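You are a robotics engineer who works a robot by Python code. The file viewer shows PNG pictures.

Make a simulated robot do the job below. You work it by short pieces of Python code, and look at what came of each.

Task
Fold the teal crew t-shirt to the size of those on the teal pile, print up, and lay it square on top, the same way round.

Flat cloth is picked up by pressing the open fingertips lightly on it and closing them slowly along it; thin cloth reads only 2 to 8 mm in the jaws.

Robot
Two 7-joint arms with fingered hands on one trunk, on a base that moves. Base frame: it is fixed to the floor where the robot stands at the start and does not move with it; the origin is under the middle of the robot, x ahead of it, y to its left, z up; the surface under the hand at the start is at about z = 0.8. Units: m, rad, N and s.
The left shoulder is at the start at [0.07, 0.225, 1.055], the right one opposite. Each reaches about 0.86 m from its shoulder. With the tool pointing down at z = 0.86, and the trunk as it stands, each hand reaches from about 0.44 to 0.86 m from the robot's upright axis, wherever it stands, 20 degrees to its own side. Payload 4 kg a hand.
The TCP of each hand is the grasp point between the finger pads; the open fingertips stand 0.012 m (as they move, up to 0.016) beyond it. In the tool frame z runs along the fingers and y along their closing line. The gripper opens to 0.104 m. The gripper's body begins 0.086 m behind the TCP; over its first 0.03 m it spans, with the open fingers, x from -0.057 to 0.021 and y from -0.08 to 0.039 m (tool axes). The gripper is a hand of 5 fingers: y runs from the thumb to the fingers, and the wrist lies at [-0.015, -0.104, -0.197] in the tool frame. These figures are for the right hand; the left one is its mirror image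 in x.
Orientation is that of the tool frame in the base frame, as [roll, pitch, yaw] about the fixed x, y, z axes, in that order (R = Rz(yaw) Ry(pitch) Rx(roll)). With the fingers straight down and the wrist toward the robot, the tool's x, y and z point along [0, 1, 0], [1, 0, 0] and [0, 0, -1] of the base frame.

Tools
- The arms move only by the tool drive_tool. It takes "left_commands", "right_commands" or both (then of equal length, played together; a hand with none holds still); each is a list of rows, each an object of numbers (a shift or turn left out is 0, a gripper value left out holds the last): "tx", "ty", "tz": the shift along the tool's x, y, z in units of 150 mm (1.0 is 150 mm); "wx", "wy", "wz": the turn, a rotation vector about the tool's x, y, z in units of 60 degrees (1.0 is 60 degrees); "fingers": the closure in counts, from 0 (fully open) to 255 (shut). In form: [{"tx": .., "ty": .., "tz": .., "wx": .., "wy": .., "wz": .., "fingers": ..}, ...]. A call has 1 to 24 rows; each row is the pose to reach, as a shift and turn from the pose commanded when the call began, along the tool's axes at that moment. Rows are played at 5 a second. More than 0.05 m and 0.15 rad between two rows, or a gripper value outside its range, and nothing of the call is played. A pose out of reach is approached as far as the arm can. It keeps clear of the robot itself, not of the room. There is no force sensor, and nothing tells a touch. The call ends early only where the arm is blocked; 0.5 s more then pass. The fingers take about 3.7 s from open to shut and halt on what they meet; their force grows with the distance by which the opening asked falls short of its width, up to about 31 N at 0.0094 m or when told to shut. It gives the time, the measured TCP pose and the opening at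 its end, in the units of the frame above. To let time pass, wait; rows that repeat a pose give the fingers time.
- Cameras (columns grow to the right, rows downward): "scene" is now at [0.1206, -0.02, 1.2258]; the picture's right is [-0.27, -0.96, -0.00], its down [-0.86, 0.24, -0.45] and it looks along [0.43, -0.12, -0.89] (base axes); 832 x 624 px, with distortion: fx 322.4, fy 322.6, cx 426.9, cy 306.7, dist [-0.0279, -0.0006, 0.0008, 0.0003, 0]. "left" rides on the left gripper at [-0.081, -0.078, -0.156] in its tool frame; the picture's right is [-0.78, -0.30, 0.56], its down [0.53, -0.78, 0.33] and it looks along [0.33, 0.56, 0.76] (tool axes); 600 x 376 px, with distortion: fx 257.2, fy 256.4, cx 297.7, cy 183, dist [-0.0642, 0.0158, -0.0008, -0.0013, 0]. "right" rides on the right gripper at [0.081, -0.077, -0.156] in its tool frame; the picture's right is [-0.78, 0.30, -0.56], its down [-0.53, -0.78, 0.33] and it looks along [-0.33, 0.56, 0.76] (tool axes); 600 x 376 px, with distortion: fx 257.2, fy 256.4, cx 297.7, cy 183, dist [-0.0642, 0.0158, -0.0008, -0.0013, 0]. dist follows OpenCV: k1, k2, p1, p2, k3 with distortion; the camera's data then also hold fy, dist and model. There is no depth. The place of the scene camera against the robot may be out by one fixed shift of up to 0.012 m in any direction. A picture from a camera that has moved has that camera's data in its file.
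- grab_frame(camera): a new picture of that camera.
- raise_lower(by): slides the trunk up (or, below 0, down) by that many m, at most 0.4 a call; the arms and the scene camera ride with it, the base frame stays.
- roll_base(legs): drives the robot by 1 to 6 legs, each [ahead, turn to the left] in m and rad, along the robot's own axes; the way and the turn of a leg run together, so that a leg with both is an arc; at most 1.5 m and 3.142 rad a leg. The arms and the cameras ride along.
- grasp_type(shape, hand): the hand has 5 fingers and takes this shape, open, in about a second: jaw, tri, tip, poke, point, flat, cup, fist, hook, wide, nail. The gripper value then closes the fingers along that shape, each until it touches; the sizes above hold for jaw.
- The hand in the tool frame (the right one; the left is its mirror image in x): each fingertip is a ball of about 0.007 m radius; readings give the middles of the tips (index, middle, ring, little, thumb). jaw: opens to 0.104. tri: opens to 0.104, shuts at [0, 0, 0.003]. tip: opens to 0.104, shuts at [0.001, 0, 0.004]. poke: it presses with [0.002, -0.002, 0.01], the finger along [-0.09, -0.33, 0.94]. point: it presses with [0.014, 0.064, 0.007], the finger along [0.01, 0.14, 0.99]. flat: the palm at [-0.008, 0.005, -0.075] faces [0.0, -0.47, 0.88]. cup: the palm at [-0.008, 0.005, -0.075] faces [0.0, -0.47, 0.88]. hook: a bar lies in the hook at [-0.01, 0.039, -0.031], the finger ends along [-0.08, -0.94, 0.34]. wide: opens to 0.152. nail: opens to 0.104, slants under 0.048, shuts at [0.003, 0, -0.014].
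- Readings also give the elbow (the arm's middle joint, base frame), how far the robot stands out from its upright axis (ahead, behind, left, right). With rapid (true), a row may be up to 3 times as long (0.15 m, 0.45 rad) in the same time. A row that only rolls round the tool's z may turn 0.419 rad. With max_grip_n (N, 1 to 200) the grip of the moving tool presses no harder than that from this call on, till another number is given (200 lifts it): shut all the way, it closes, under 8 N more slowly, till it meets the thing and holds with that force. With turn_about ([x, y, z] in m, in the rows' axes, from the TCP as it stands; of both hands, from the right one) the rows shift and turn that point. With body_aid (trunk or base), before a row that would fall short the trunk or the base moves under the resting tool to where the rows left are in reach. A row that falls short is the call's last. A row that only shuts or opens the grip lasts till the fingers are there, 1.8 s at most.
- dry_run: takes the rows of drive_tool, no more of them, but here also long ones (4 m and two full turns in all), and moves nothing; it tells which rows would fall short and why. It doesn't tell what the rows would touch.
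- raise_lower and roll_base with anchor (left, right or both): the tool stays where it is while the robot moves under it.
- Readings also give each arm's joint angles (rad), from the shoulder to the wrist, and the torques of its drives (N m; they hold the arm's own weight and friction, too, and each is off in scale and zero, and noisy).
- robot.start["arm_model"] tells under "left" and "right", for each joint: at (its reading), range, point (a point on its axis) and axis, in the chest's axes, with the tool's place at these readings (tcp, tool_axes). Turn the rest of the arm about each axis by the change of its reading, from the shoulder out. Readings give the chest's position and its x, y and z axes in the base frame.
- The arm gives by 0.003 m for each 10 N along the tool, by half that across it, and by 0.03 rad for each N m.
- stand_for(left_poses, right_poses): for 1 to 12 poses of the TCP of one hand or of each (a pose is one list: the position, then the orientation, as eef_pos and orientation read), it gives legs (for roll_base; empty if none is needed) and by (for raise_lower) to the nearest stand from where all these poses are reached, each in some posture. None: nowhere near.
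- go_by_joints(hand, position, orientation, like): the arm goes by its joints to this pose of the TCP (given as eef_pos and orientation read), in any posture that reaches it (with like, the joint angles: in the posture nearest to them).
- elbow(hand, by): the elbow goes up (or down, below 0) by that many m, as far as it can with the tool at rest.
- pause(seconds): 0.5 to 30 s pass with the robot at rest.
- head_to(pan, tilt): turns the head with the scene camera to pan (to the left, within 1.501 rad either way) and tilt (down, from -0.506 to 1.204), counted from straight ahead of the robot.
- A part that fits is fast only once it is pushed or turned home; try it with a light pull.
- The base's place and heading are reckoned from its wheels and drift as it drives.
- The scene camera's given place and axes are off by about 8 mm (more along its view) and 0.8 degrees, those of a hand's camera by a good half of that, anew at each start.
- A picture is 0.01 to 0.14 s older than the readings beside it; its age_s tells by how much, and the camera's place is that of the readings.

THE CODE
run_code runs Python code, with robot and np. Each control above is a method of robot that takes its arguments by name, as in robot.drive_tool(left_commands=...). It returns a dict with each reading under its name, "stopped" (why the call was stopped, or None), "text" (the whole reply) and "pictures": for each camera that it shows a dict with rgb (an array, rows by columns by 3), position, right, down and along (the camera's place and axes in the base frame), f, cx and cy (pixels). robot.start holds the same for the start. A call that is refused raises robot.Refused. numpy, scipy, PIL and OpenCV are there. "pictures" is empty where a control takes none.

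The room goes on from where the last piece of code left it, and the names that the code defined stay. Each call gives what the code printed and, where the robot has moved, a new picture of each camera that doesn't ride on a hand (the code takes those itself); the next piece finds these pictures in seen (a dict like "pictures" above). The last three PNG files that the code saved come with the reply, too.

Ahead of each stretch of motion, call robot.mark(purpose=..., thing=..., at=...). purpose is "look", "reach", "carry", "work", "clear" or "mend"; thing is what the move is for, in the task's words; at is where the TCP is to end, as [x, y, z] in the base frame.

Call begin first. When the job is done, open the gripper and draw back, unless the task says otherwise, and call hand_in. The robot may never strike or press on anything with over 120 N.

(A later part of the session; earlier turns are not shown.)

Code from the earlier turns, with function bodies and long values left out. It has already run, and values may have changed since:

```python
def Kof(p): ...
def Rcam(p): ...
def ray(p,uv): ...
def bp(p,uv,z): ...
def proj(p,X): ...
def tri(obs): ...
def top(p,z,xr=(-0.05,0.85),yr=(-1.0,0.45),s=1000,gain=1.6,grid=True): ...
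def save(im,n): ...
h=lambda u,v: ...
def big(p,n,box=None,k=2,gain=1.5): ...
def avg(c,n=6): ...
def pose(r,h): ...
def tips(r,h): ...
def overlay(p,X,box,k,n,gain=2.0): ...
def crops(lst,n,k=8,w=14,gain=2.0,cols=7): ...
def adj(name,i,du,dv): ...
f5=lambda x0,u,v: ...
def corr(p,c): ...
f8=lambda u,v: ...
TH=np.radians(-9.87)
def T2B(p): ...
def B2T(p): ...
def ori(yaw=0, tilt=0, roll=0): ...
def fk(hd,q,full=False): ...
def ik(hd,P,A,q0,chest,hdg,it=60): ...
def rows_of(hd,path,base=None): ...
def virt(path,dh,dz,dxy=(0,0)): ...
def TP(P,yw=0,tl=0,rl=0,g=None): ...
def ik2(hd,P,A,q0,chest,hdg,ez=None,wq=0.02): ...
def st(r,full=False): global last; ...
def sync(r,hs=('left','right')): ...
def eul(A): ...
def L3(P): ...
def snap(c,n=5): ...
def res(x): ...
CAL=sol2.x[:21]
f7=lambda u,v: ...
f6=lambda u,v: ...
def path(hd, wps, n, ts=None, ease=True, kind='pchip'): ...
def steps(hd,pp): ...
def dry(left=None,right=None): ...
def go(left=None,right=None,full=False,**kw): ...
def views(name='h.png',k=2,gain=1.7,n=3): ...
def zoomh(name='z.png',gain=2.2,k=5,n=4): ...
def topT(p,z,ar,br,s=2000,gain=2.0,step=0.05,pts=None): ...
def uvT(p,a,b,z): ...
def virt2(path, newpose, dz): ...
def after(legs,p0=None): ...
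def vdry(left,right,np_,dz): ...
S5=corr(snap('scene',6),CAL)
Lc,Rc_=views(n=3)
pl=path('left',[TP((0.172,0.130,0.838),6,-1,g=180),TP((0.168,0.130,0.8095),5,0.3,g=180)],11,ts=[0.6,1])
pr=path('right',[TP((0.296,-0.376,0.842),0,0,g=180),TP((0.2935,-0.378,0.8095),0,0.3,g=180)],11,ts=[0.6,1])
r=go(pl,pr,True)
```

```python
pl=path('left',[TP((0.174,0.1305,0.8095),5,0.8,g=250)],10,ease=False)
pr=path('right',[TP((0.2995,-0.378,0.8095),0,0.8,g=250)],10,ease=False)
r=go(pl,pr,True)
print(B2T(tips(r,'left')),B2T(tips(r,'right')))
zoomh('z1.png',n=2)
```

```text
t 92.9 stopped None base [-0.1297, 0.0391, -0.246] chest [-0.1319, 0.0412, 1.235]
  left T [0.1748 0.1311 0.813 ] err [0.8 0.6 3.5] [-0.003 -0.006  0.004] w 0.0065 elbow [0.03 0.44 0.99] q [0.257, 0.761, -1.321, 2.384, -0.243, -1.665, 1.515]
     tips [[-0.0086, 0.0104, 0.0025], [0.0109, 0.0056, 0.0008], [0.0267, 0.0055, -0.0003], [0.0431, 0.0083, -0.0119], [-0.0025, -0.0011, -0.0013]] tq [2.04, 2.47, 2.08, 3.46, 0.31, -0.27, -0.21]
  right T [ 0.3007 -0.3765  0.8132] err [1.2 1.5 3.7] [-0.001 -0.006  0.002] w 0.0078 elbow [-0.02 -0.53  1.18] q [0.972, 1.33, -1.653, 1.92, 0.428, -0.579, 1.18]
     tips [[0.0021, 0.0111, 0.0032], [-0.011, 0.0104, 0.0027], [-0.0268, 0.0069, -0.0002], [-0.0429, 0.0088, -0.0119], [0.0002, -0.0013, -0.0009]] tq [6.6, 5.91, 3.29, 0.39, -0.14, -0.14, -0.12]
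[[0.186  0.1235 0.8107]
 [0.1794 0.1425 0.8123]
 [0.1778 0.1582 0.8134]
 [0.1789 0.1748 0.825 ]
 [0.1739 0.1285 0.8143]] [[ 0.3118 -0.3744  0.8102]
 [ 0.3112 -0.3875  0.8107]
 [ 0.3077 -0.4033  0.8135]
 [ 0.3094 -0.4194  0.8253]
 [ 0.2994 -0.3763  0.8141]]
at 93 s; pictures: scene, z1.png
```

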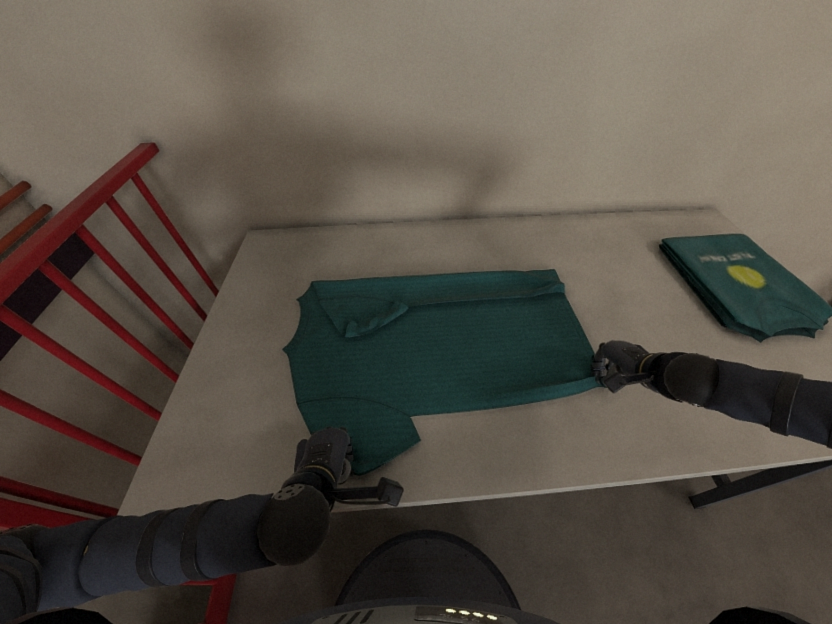

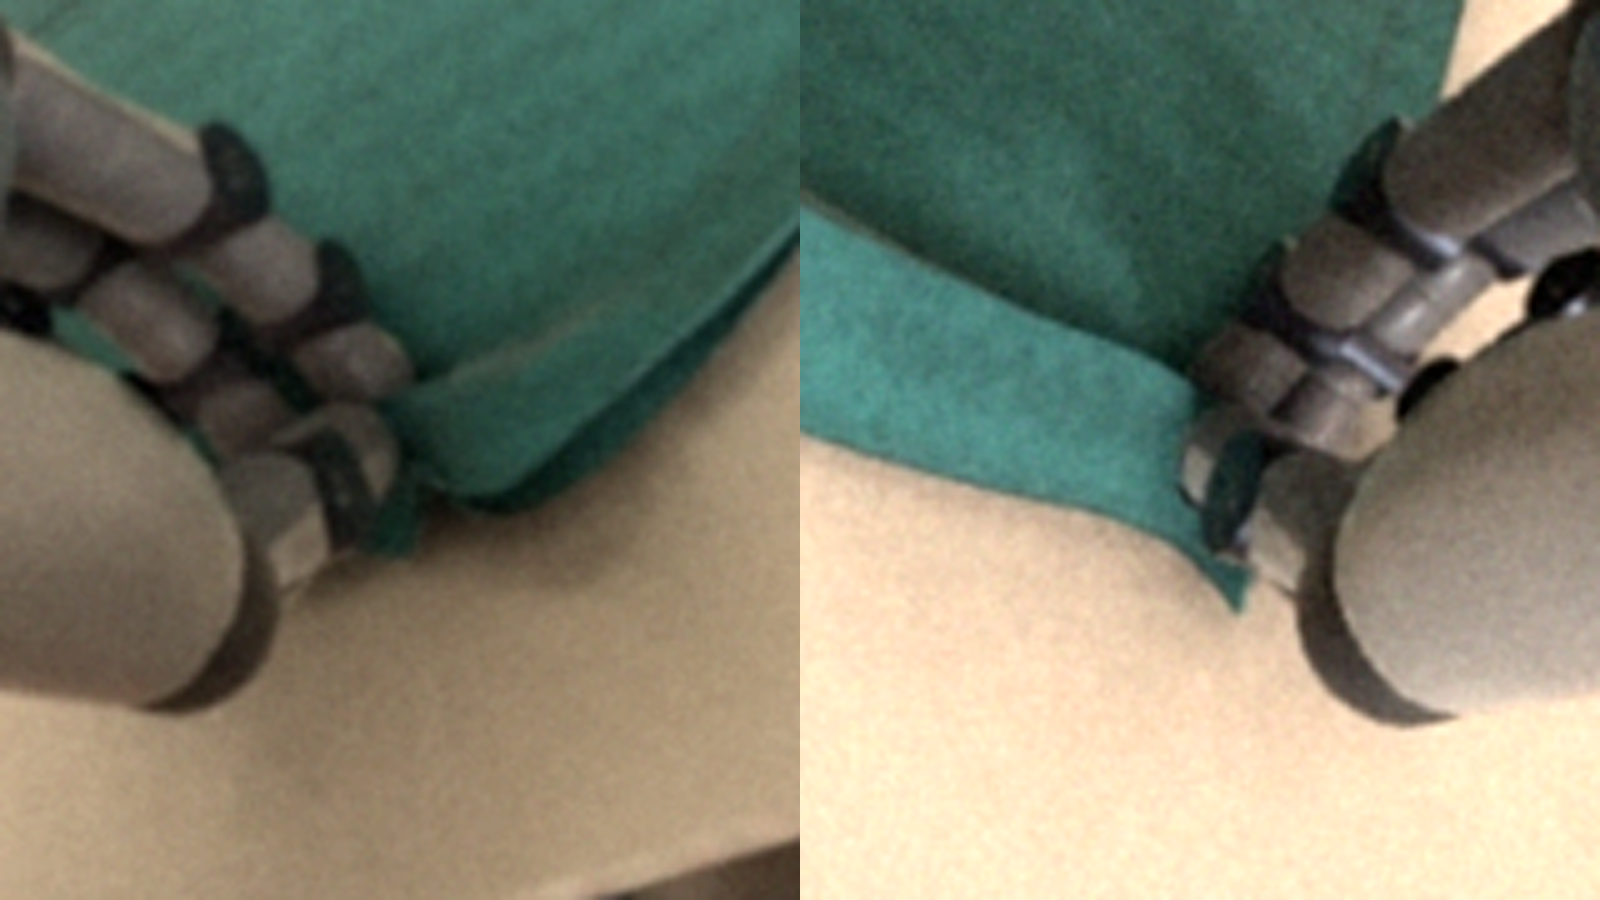

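```python
S6=corr(snap('scene',4),CAL); save(topT(S6,0.8025,(0.05,0.75),(-0.5,0.4),1700,1.9),'a.png')
save(topT(S6,0.835,(0.3,0.8),(-1.1,-0.65),2200,1.9),'b.png')
robot.mark(purpose="work",thing="fold the near side of the teal t-shirt in",at=L3(T2B((0.195,0.13,0.855))))
pl=path('left',[TP((0.175,0.1305,0.813),5,0.8,g=253),TP((0.197,0.130,0.853),4,-2,g=253)],8,ts=[0.3,1],ease=False)
pr=path('right',[TP((0.300,-0.378,0.813),0,0.8,g=253),TP((0.311,-0.379,0.838),0,-4,g=253)],8,ts=[0.3,1],ease=False)
r=go(pl,pr,True)
zoomh('z1.png',n=2)
```

```text
t 95.7 stopped None base [-0.1297, 0.0391, -0.246] chest [-0.1305, 0.0397, 1.2356]
  left T [0.1985 0.1295 0.8529] err [ 1.5 -0.5 -0.1] [ 0.002 -0.004 -0.   ] w 0.001 elbow [0.06 0.44 1.  ] q [0.367, 0.756, -1.22, 2.45, -0.021, -1.744, 1.429]
     tips [[-0.0066, 0.0107, 0.0053], [0.0116, 0.0062, 0.0034], [0.0271, 0.002, -0.0001], [0.0421, 0.0041, -0.0118], [0.0, -0.0015, -0.0001]] tq [4.98, 1.8, 3.47, 5.57, -0.84, -0.35, 0.0]
  right T [ 0.3126 -0.3791  0.8373] err [ 1.6 -0.1 -0.7] [ 0.002 -0.001  0.001] w 0.001 elbow [-0.01 -0.53  1.19] q [1.094, 1.318, -1.658, 1.906, 0.742, -0.674, 0.932]
     tips [[0.0069, 0.0114, 0.0054], [-0.0101, 0.0047, 0.0012], [-0.027, 0.002, -0.0005], [-0.0433, 0.0053, -0.0121], [0.0028, 0.0003, -0.0001]] tq [9.68, 5.92, 6.29, 1.47, -0.48, 0.53, 0.01]
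at 96 s; pictures: scene, a.png, b.png, z1.png
```

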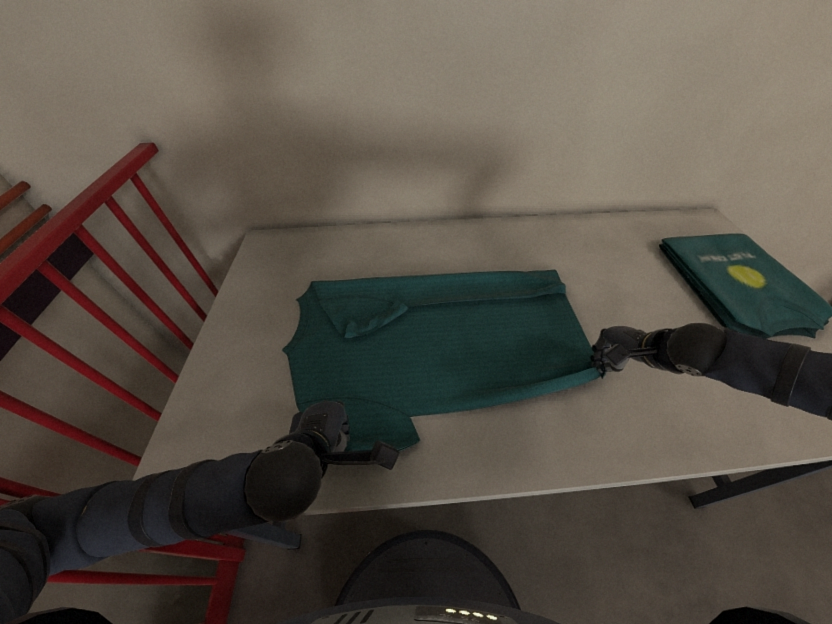

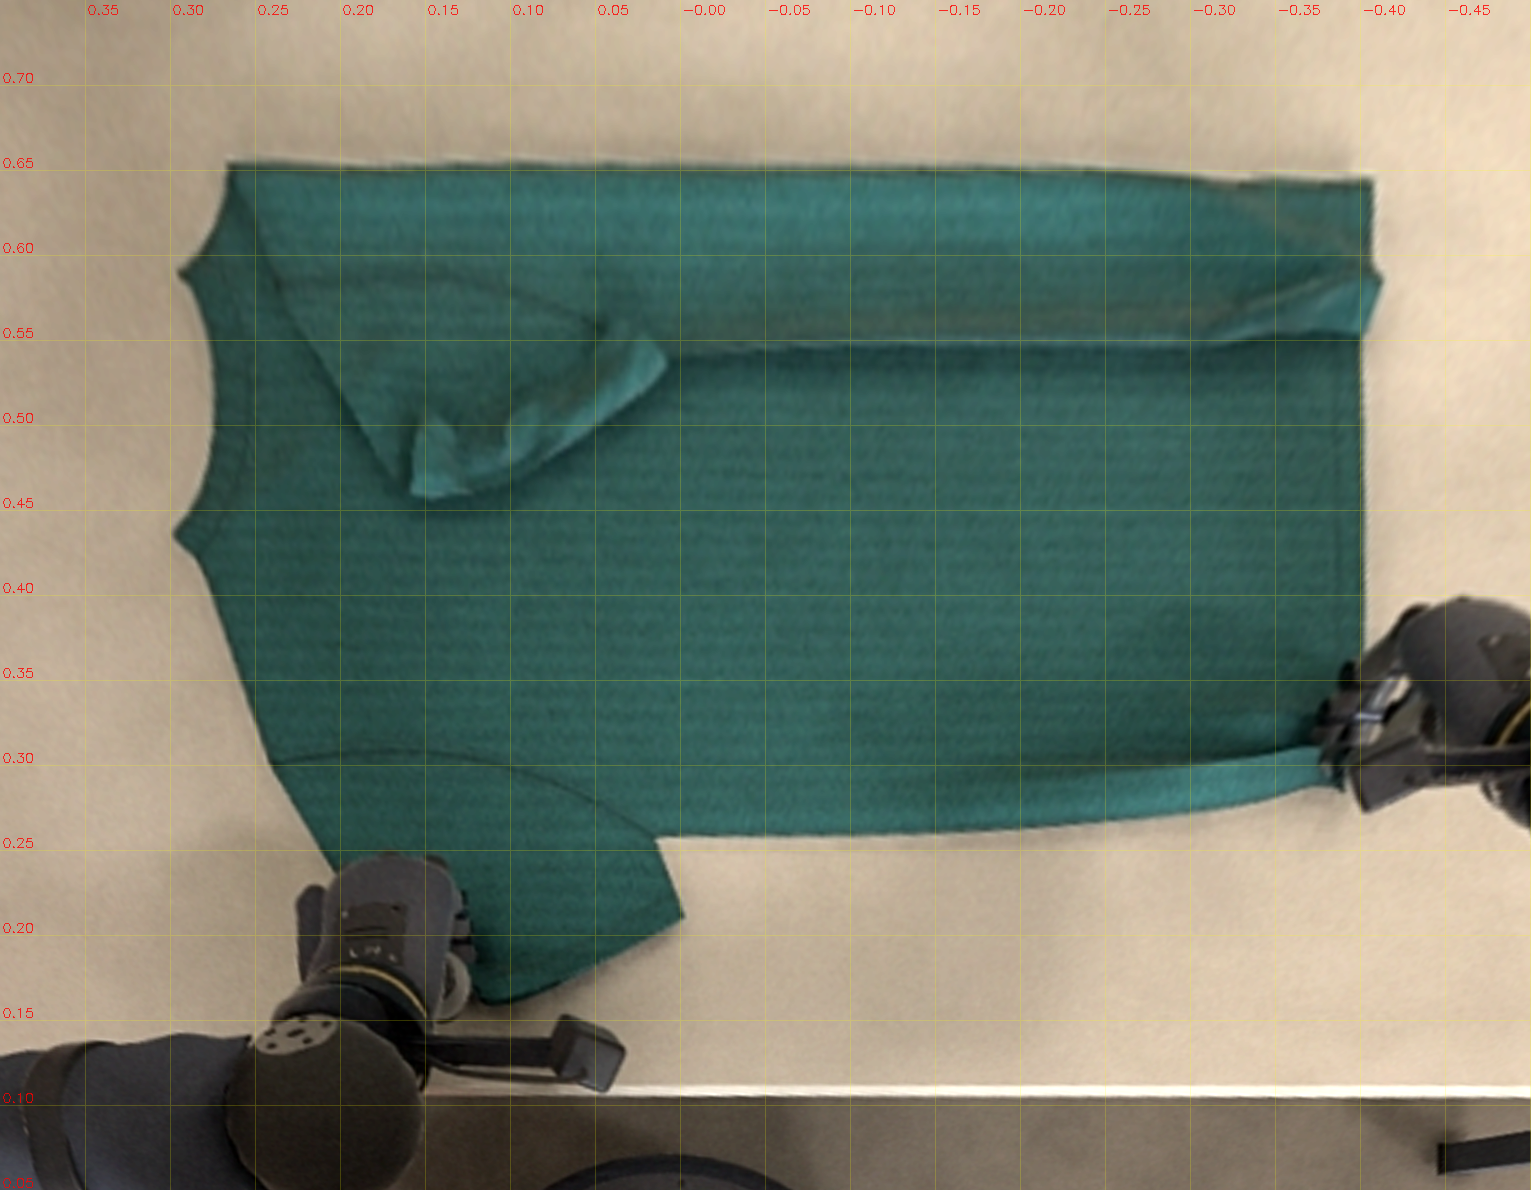

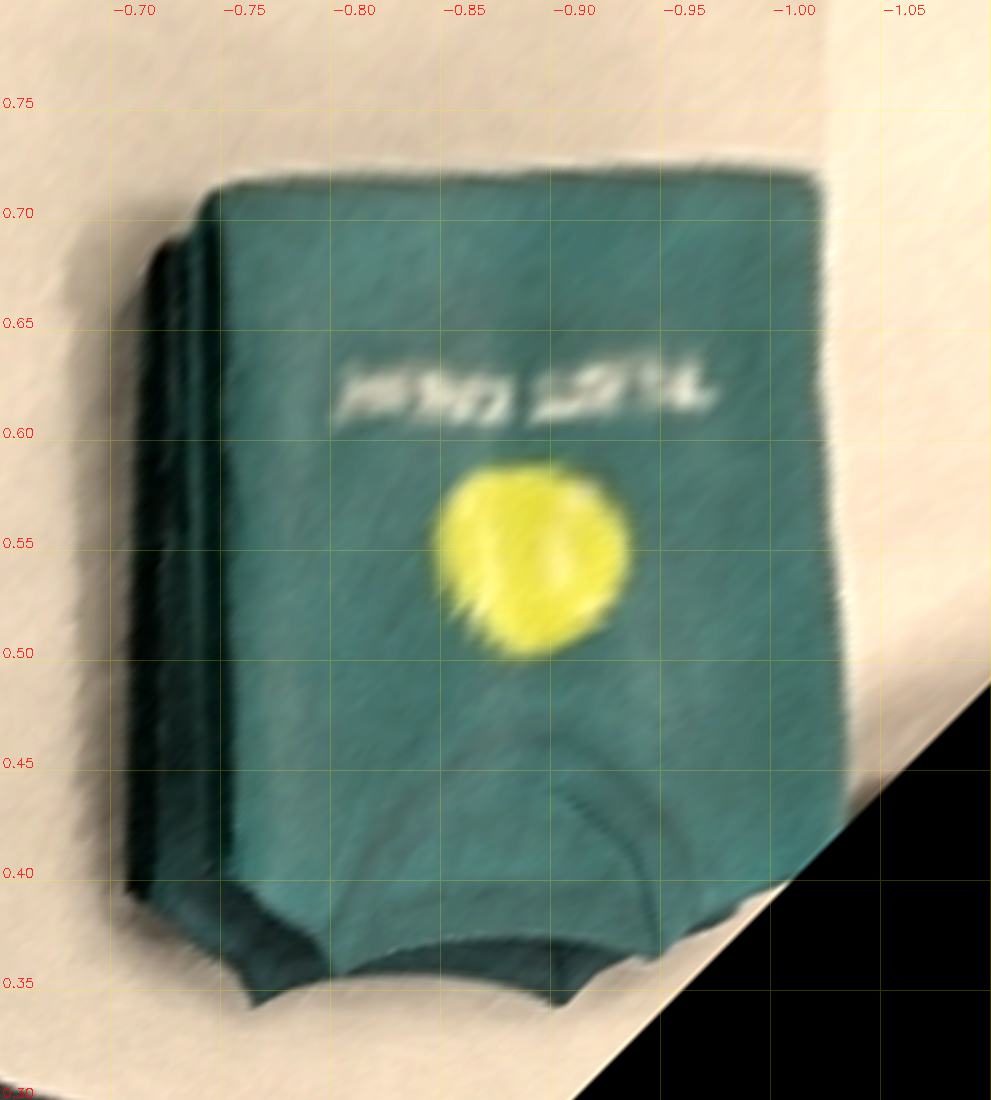

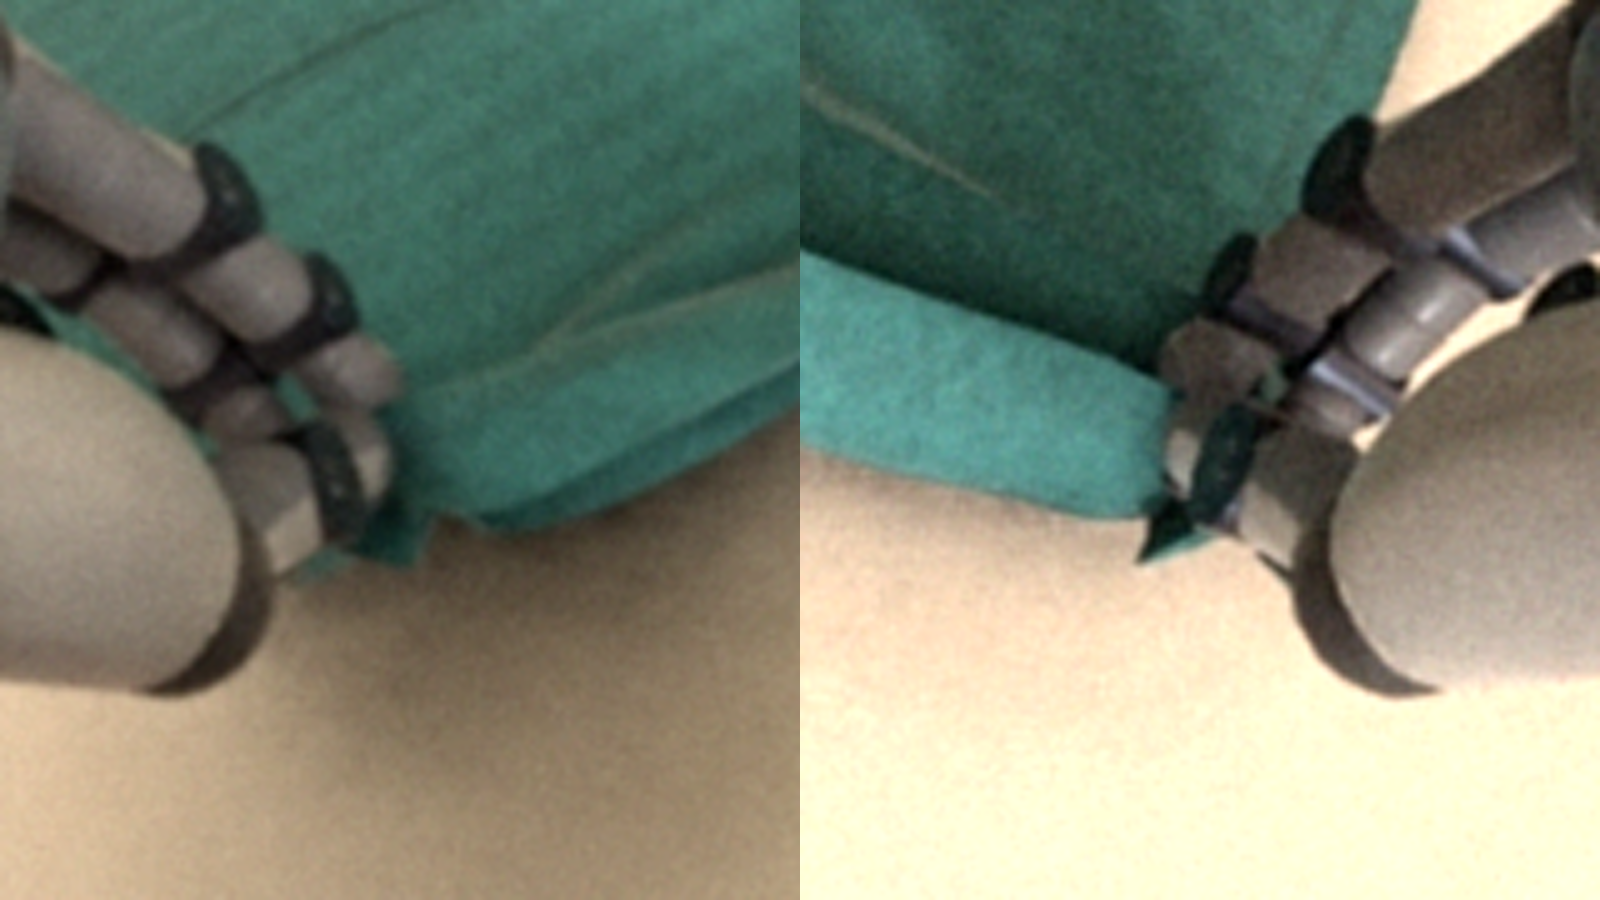

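```python
robot.mark(purpose="work",thing="fold the near side of the teal t-shirt in",at=L3(T2B((0.535,0.13,0.85))))
ts=[0.25,0.52,0.78,1]
pl=path('left',[TP((0.27,0.131,0.92),3,-5),TP((0.375,0.133,0.955),0,-10),TP((0.475,0.134,0.915),0,-17),TP((0.53,0.134,0.856),0,-22)],20,ts=ts)
pr=path('right',[TP((0.335,-0.381,0.86),0,-12),TP((0.365,-0.384,0.875),0,-22),TP((0.388,-0.386,0.863),0,-31),TP((0.398,-0.387,0.843),0,-38)],20,ts=ts)
dry(pl,pr)
r=go(pl,pr,True)
Lc,Rc_=views(n=2)
S6=corr(snap('scene',3),CAL); save(topT(S6,0.81,(0.25,0.75),(-0.5,0.4),1800,1.9),'a.png')
```

```text
every row is in reach
left max step [0.027 0.03 ]
right max step [0.008 0.041]
t 100.4 stopped None base [-0.1297, 0.0391, -0.246] chest [-0.1302, 0.0394, 1.2347]
  left T [0.5317 0.1335 0.8558] err [ 1.7 -0.5 -0.2] [-0.002 -0.001  0.   ] w 0.001 elbow [0.23 0.29 1.07] q [1.009, 0.288, -0.883, 0.965, 0.716, -1.398, 0.546]
     tips [[-0.0066, 0.0107, 0.0053], [0.0103, 0.0059, 0.0036], [0.0271, 0.002, -0.0001], [0.0421, 0.0041, -0.0118], [-0.0006, 0.0004, -0.0003]] tq [17.62, 0.23, 4.95, 4.91, -0.36, -0.14, -0.02]
  right T [ 0.3993 -0.3876  0.8418] err [ 1.3 -0.6 -1.2] [ 0.002  0.003 -0.002] w 0.0003 elbow [ 0.15 -0.44  1.16] q [1.292, 0.749, -1.642, 1.002, 1.541, -1.26, 0.194]
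     tips [[0.0062, 0.0126, 0.0063], [-0.0107, 0.0041, 0.0029], [-0.027, 0.002, -0.0005], [-0.0433, 0.0053, -0.0121], [0.0021, 0.0015, 0.0004]] tq [17.83, 1.95, 5.58, -0.27, -0.07, 0.1, -0.08]
at 102 s; pictures: scene, h.png, a.png
```

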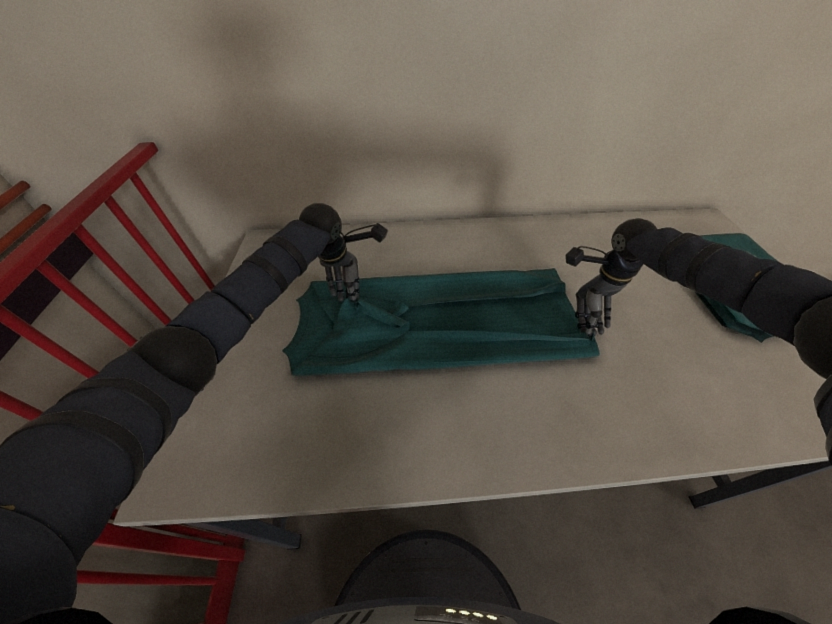

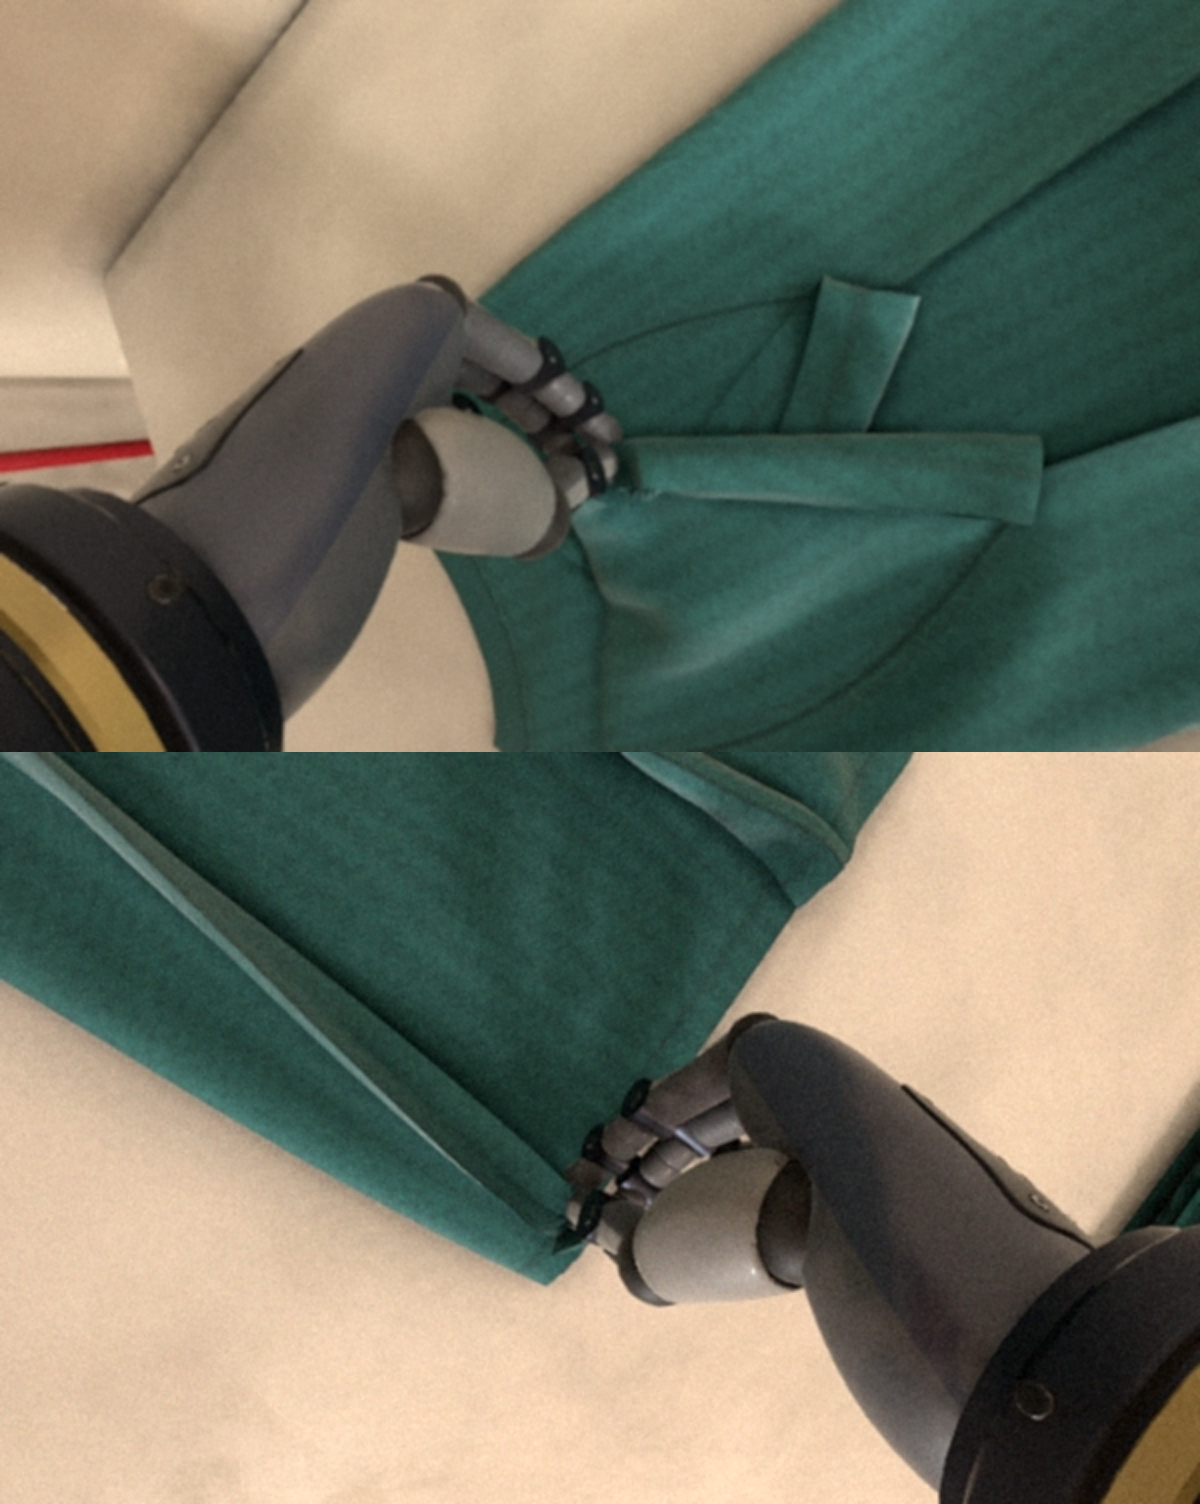

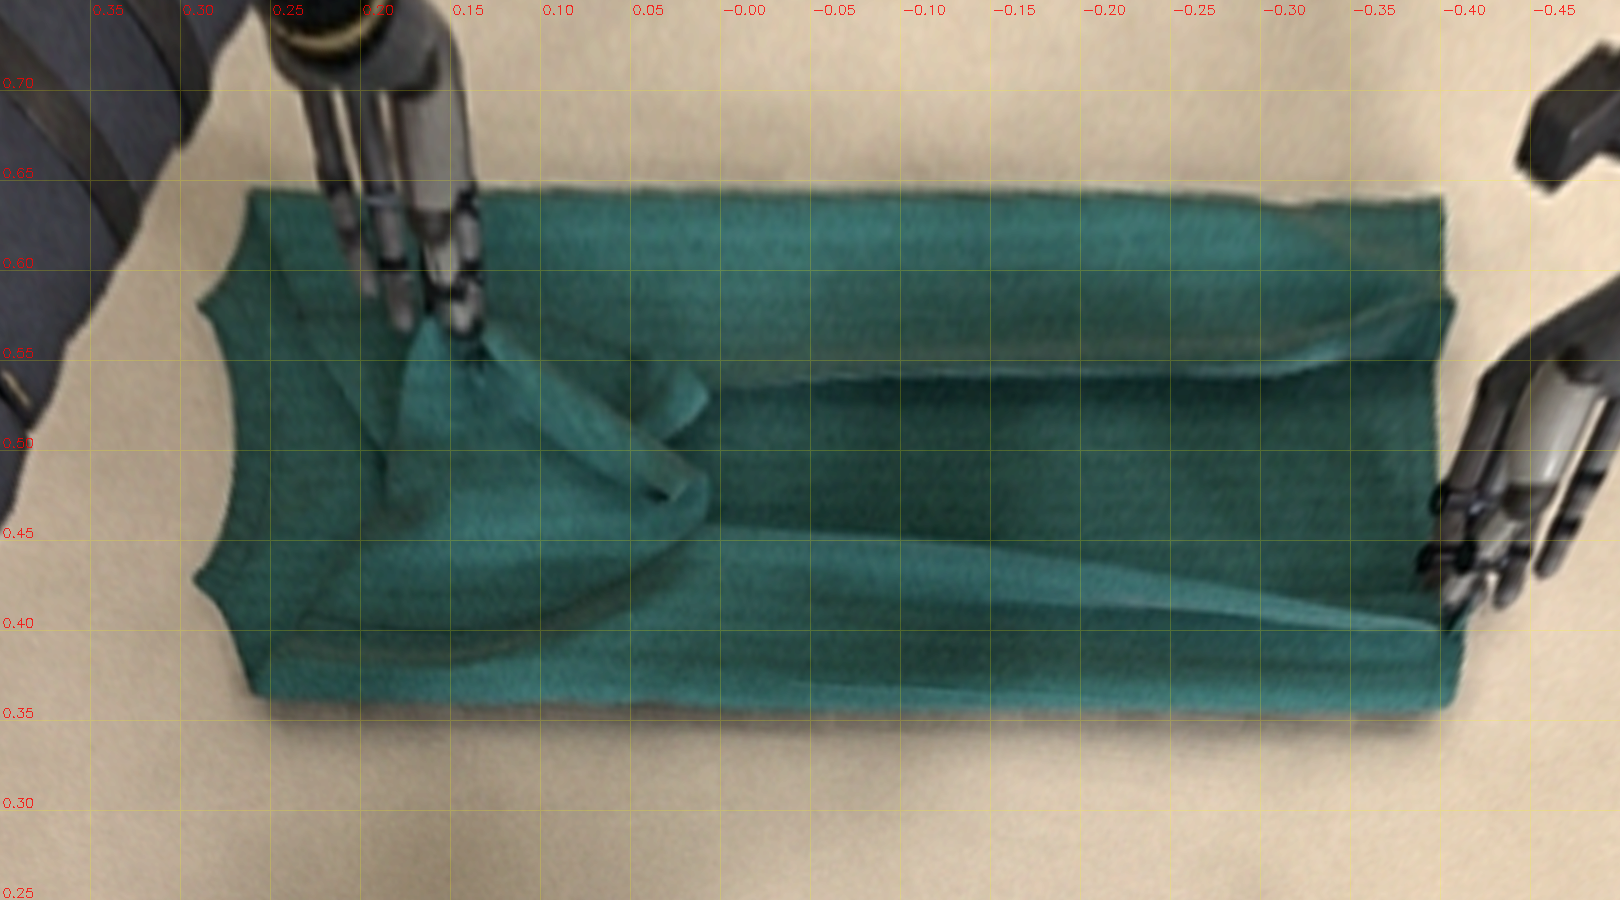

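```python
pl=path('left',[TP((0.552,0.134,0.834),0,-24,g=253)],5); pr=path('right',[TP((0.413,-0.387,0.828),0,-42,g=253)],5)
dry(pl,pr)
r=go(pl,pr)
robot.mark(purpose="clear",thing="near side of the teal t-shirt",at=L3(T2B((0.56,0.14,0.89))))
pl=path('left',[TP((0.562,0.134,0.835),0,-18,g=185),TP((0.575,0.136,0.85),0,-8,g=170),TP((0.57,0.14,0.89),0,0,g=160)],14,ts=[0.45,0.72,1],ease=False)
pr=path('right',[TP((0.425,-0.387,0.832),0,-34,g=185),TP((0.455,-0.387,0.842),0,-22,g=170),TP((0.475,-0.385,0.89),0,-8,g=160)],14,ts=[0.45,0.72,1],ease=False)
dry(pl,pr)
r=go(pl,pr,True)
Lc,Rc_=views(n=2)
S6=corr(snap('scene',3),CAL); save(topT(S6,0.81,(0.25,0.75),(-0.5,0.4),1800,1.9),'a.png')
```

```text
every row is in reach
left max step [0.008 0.009]
right max step [0.005 0.017]
t 106.1 stopped None base [-0.1297, 0.0391, -0.246] chest [-0.1306, 0.0395, 1.2347]
  left T [0.5533 0.1333 0.8338] err [ 1.3 -0.7 -0.2] [ 0.001 -0.004  0.   ] w 0.001 elbow [0.25 0.26 1.09] q [1.08, 0.169, -0.881, 0.646, 0.728, -1.29, 0.419]
  right T [ 0.4143 -0.3871  0.8269] err [ 1.3 -0.1 -1.1] [ 0.004  0.001 -0.003] w 0.0003 elbow [ 0.18 -0.4   1.15] q [1.264, 0.595, -1.627, 0.719, 1.583, -1.316, 0.058]
every row is in reach
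left max step [0.013 0.053]
right max step [0.017 0.065]
t 109.3 stopped None base [-0.1297, 0.0391, -0.246] chest [-0.1306, 0.0397, 1.2354]
  left T [0.5713 0.1402 0.8895] err [ 1.3  0.2 -0.5] [ 0.004 -0.001 -0.001] w 0.0377 elbow [0.22 0.34 1.06] q [0.944, 0.414, -0.925, 1.243, 0.499, -1.185, 0.733]
     tips [[-0.0061, 0.0264, 0.004], [0.0109, 0.0265, 0.0039], [0.0283, 0.0267, 0.0009], [0.0422, 0.0276, -0.012], [0.0003, -0.0277, 0.0031]] tq [17.57, -0.23, 5.46, 3.89, -0.51, 0.04, -0.09]
  right T [ 0.4767 -0.3851  0.8898] err [ 1.7 -0.1 -0.2] [-0.003 -0.004  0.003] w 0.0379 elbow [ 0.11 -0.48  1.18] q [1.344, 0.913, -1.639, 1.295, 1.288, -0.82, 0.429]
     tips [[0.0063, 0.0258, 0.0042], [-0.0116, 0.0256, 0.0039], [-0.0277, 0.027, -0.0001], [-0.0422, 0.0278, -0.0125], [-0.0006, -0.0273, 0.0038]] tq [16.81, 2.33, 6.88, 0.68, -0.25, 0.67, -0.05]
at 109 s; pictures: scene, h.png, a.png
```

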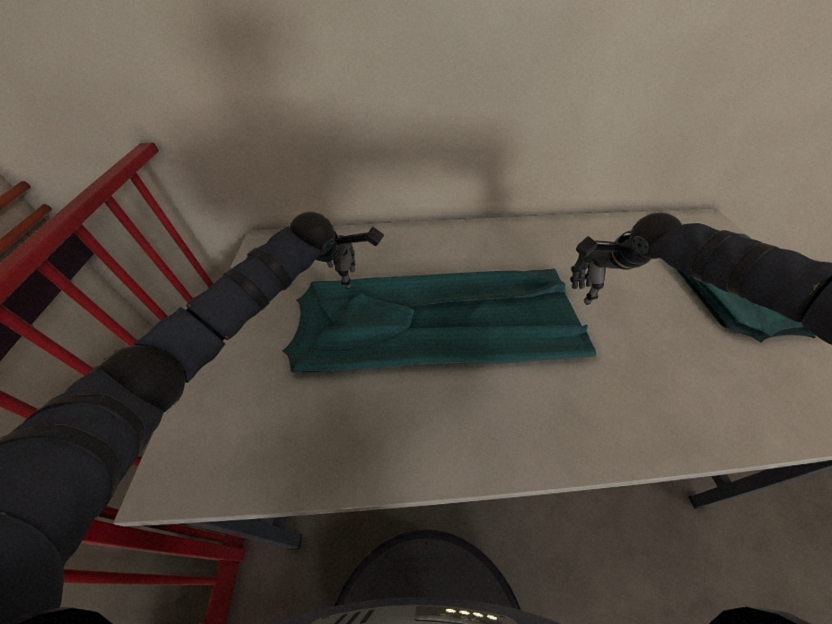

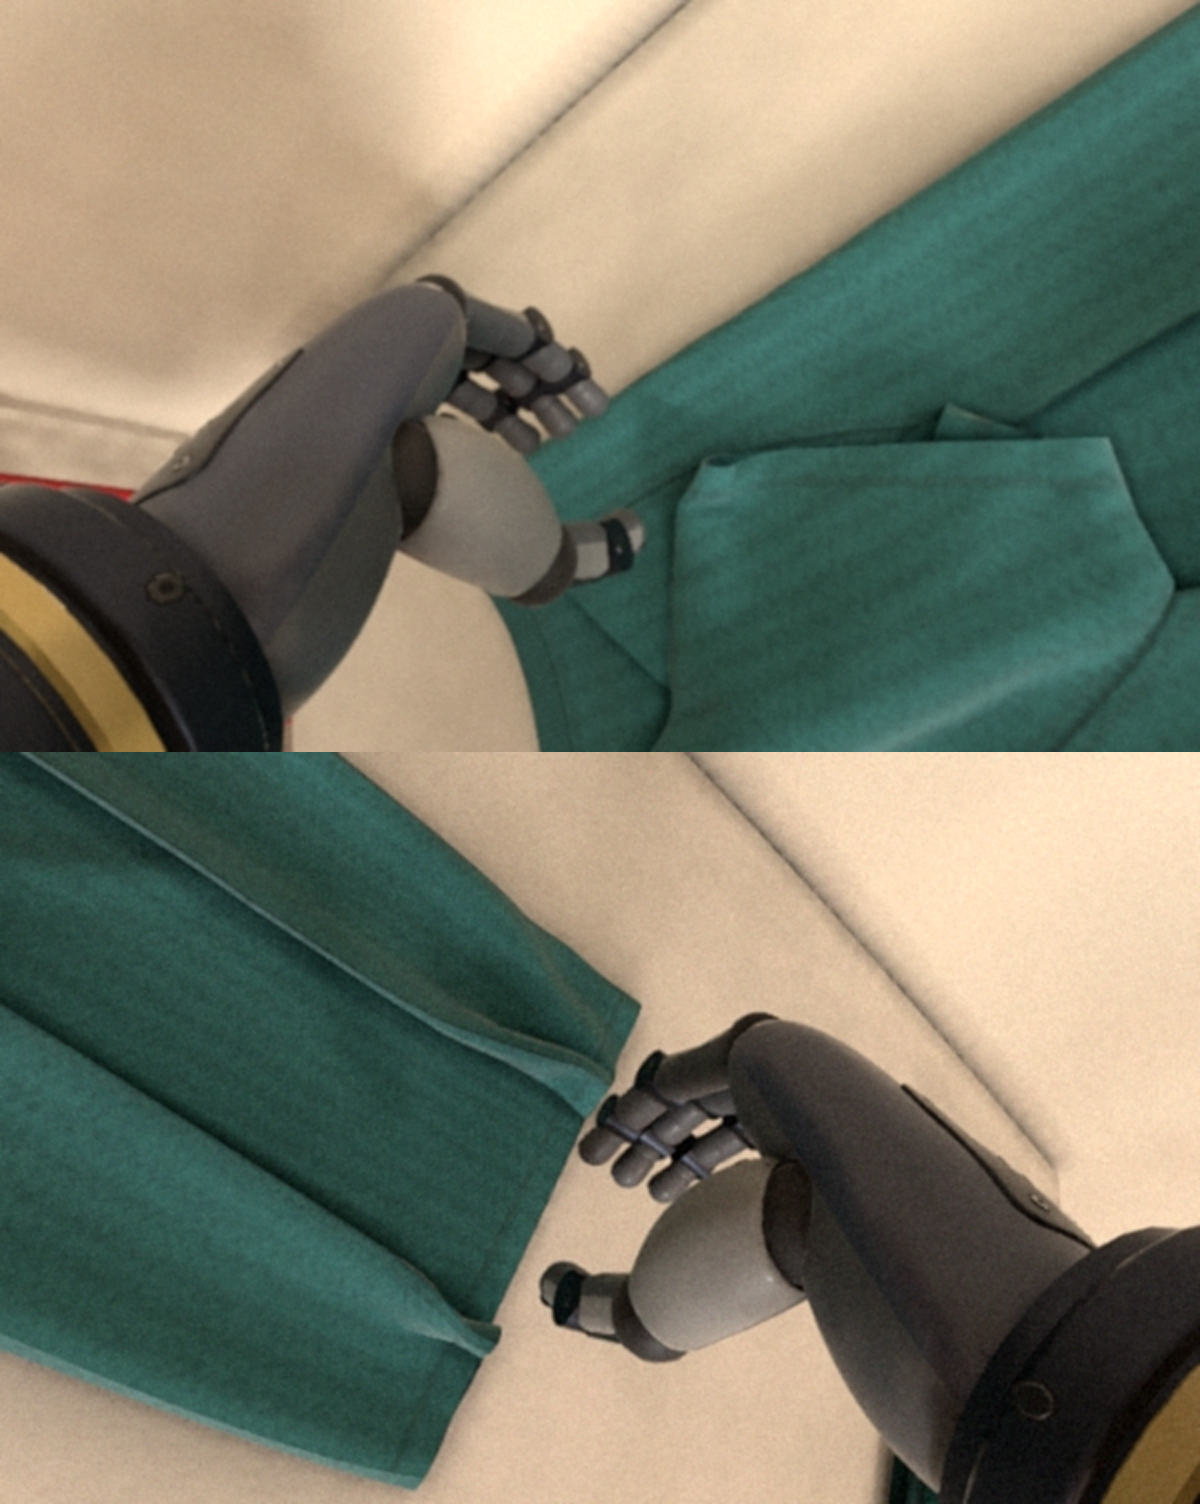

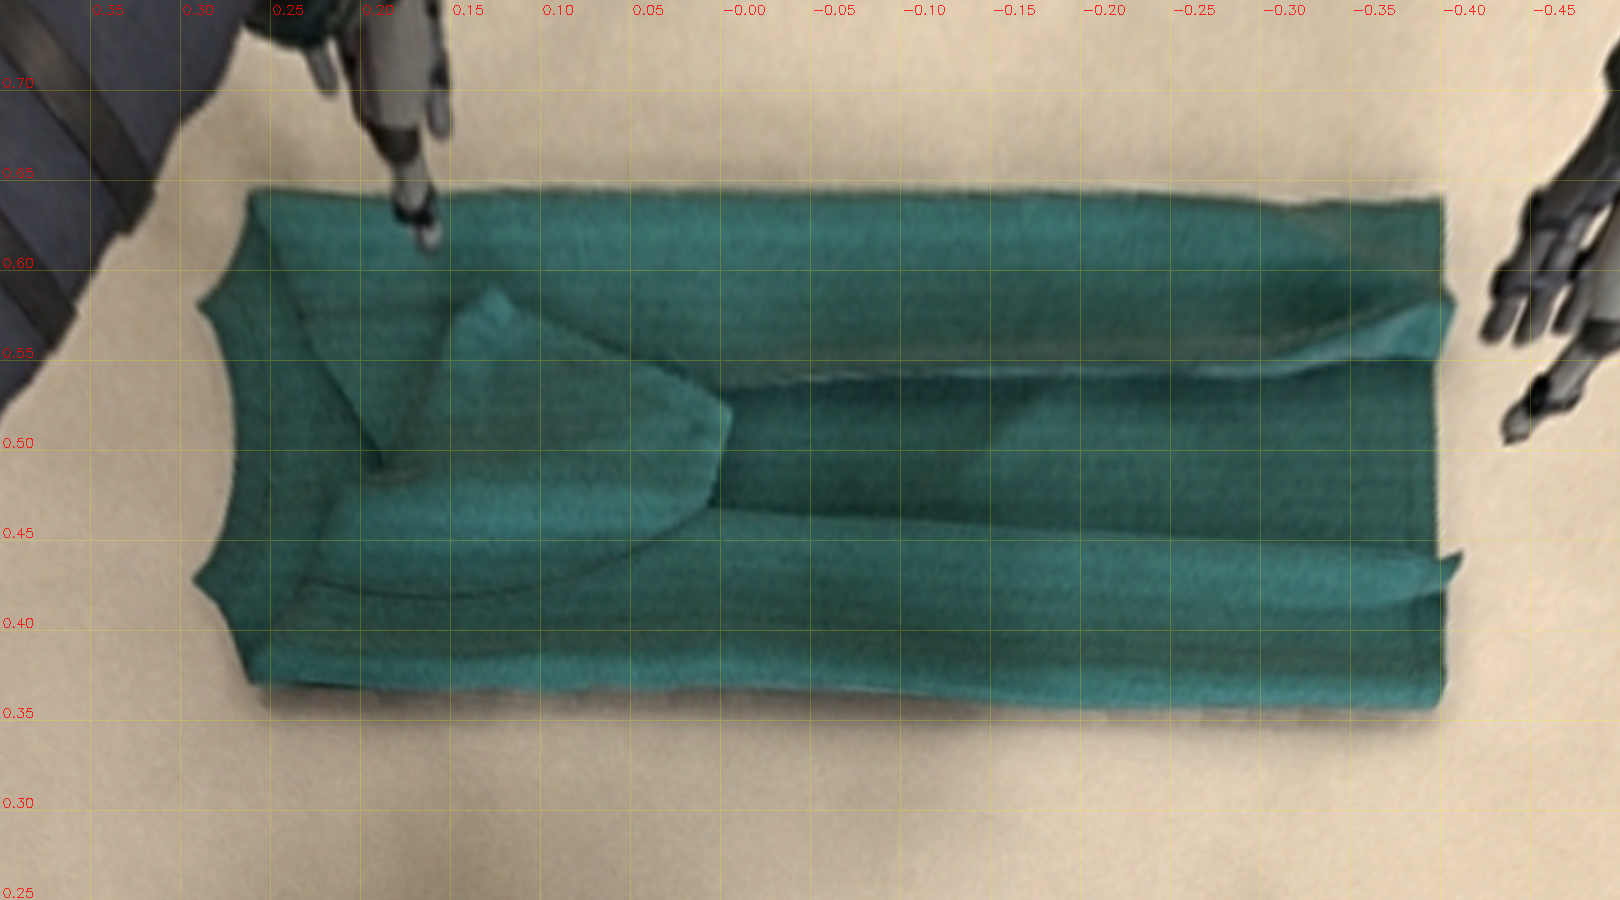

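```python
gl=[TP((0.40,0.235,0.89),-70,2),TP((0.405,0.24,0.811),-80,2),TP((0.405,0.12,0.95),-83,0),TP((0.405,-0.03,1.08),-87,-3)]
gr=[TP((0.58,0.0,0.92),45,0),TP((0.607,0.24,0.85),80,-2),TP((0.607,0.24,0.811),80,-2),TP((0.607,0.12,0.95),83,0),TP((0.607,-0.03,1.08),87,8)]
gl=gl[:1]+gl
dl=[TP((0.403,-0.2,0.98),-90,-10),TP((0.40,-0.37,0.85),-93,-22),TP((0.40,-0.40,0.85),-93,-15)]
dr=[TP((0.605,-0.2,0.98),90,18),TP((0.602,-0.37,0.85),93,32),TP((0.602,-0.40,0.85),93,25)]
for legs,dz in (([(0.125,0.25)],0),([(0.125,0.25)],-0.05),([(0.125,0.33)],0)):
    np_=after(legs); print('--',legs,dz,B2T([*np_[:2],0]),np.degrees(np_[2]-TH)); vdry(gl,gr,np_,dz)
    for t in (-0.45,-0.6,-0.75):
        np2=after([(0,t)],np_); print('   turn',t,np.degrees(np2[2]-TH))
        q={'left':[0.9,0.6,-1.0,1.5,0,-1,-0.3],'right':[1.2,0.6,-1.4,1.3,0.8,-0.8,-0.8]}
        for hd,pp in (('left',gl[-1:]+dl),('right',gr[-1:]+dr)):
            out=[]
            for P,A,_ in pp:
                qq,e,pts=ik2(hd,P,A,q[hd],np.array([np2[0],np2[1],1.235+dz]),np2[2],1.15); q[hd]=qq; out.append((round(e,3),round(qq[3],2)))
            print('     ',hd,[(float(a),float(b)) for a,b in out])
```

```text
-- [(0.125, 0.25)] 0 [-0.01    0.0227  0.    ] 10.099183118052329
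right hand would fall short: row 3 (row 3: the arm is stretched; short by 0.01 m and 0.0 rad; another posture of the arm reaches the last pose; with body_aid the robot looks for a place from which the rows are in reach)
   turn -0.45 -15.683917662834716
      left [(0.0, 2.15), (0.0, 1.65), (0.066, 0.78), (0.071, 0.78)]
      right [(0.0, 0.63), (0.008, 0.13), (0.145, 0.12), (0.143, 0.12)]
   turn -0.6 -24.278284589797064
      left [(0.0, 2.28), (0.0, 1.8), (0.009, 0.59), (0.014, 0.59)]
      right [(0.018, 0.26), (0.046, 0.13), (0.178, 0.13), (0.176, 0.13)]
   turn -0.75 -32.87265151675942
      left [(0.0, 2.39), (0.0, 1.94), (0.0, 0.85), (0.0, 0.81)]
      right [(0.069, 0.51), (0.085, 0.13), (0.213, 0.13), (0.211, 0.13)]
-- [(0.125, 0.25)] -0.05 [-0.01    0.0227  0.    ] 10.099183118052329
every row is in reach
   turn -0.45 -15.683917662834716
      left [(0.0, 2.12), (0.0, 1.66), (0.058, 0.82), (0.063, 0.82)]
      right [(0.0, 0.57), (0.002, 0.14), (0.127, 0.12), (0.127, 0.12)]
   turn -0.6 -24.278284589797064
      left [(0.0, 2.24), (0.0, 1.81), (0.0, 0.64), (0.004, 0.62)]
      right [(0.022, 0.25), (0.04, 0.13), (0.161, 0.13), (0.16, 0.13)]
   turn -0.75 -32.87265151675942
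      left [(0.0, 2.35), (0.0, 1.95), (0.0, 0.95), (0.0, 0.92)]
      right [(0.072, 0.5), (0.079, 0.13), (0.197, 0.13), (0.197, 0.13)]
-- [(0.125, 0.33)] 0 [-0.0106  0.0276  0.    ] 14.682845479098916
every row is in reach
   turn -0.45 -11.10025530178813
      left [(0.0, 2.07), (0.0, 1.55), (0.103, 0.87), (0.108, 0.87)]
      right [(0.0, 0.82), (0.0, 0.46), (0.131, 0.12), (0.13, 0.13)]
   turn -0.6 -19.69462222875048
      left [(0.0, 2.2), (0.0, 1.7), (0.044, 0.7), (0.049, 0.69)]
      right [(0.001, 0.34), (0.028, 0.13), (0.163, 0.12), (0.161, 0.12)]
   turn -0.75 -28.288989155712823
      left [(0.0, 2.32), (0.0, 1.85), (0.0, 0.63), (0.0, 0.57)]
      right [(0.04, 0.37), (0.066, 0.13), (0.197, 0.13), (0.195, 0.13)]
at 109 s; pictures: scene
```

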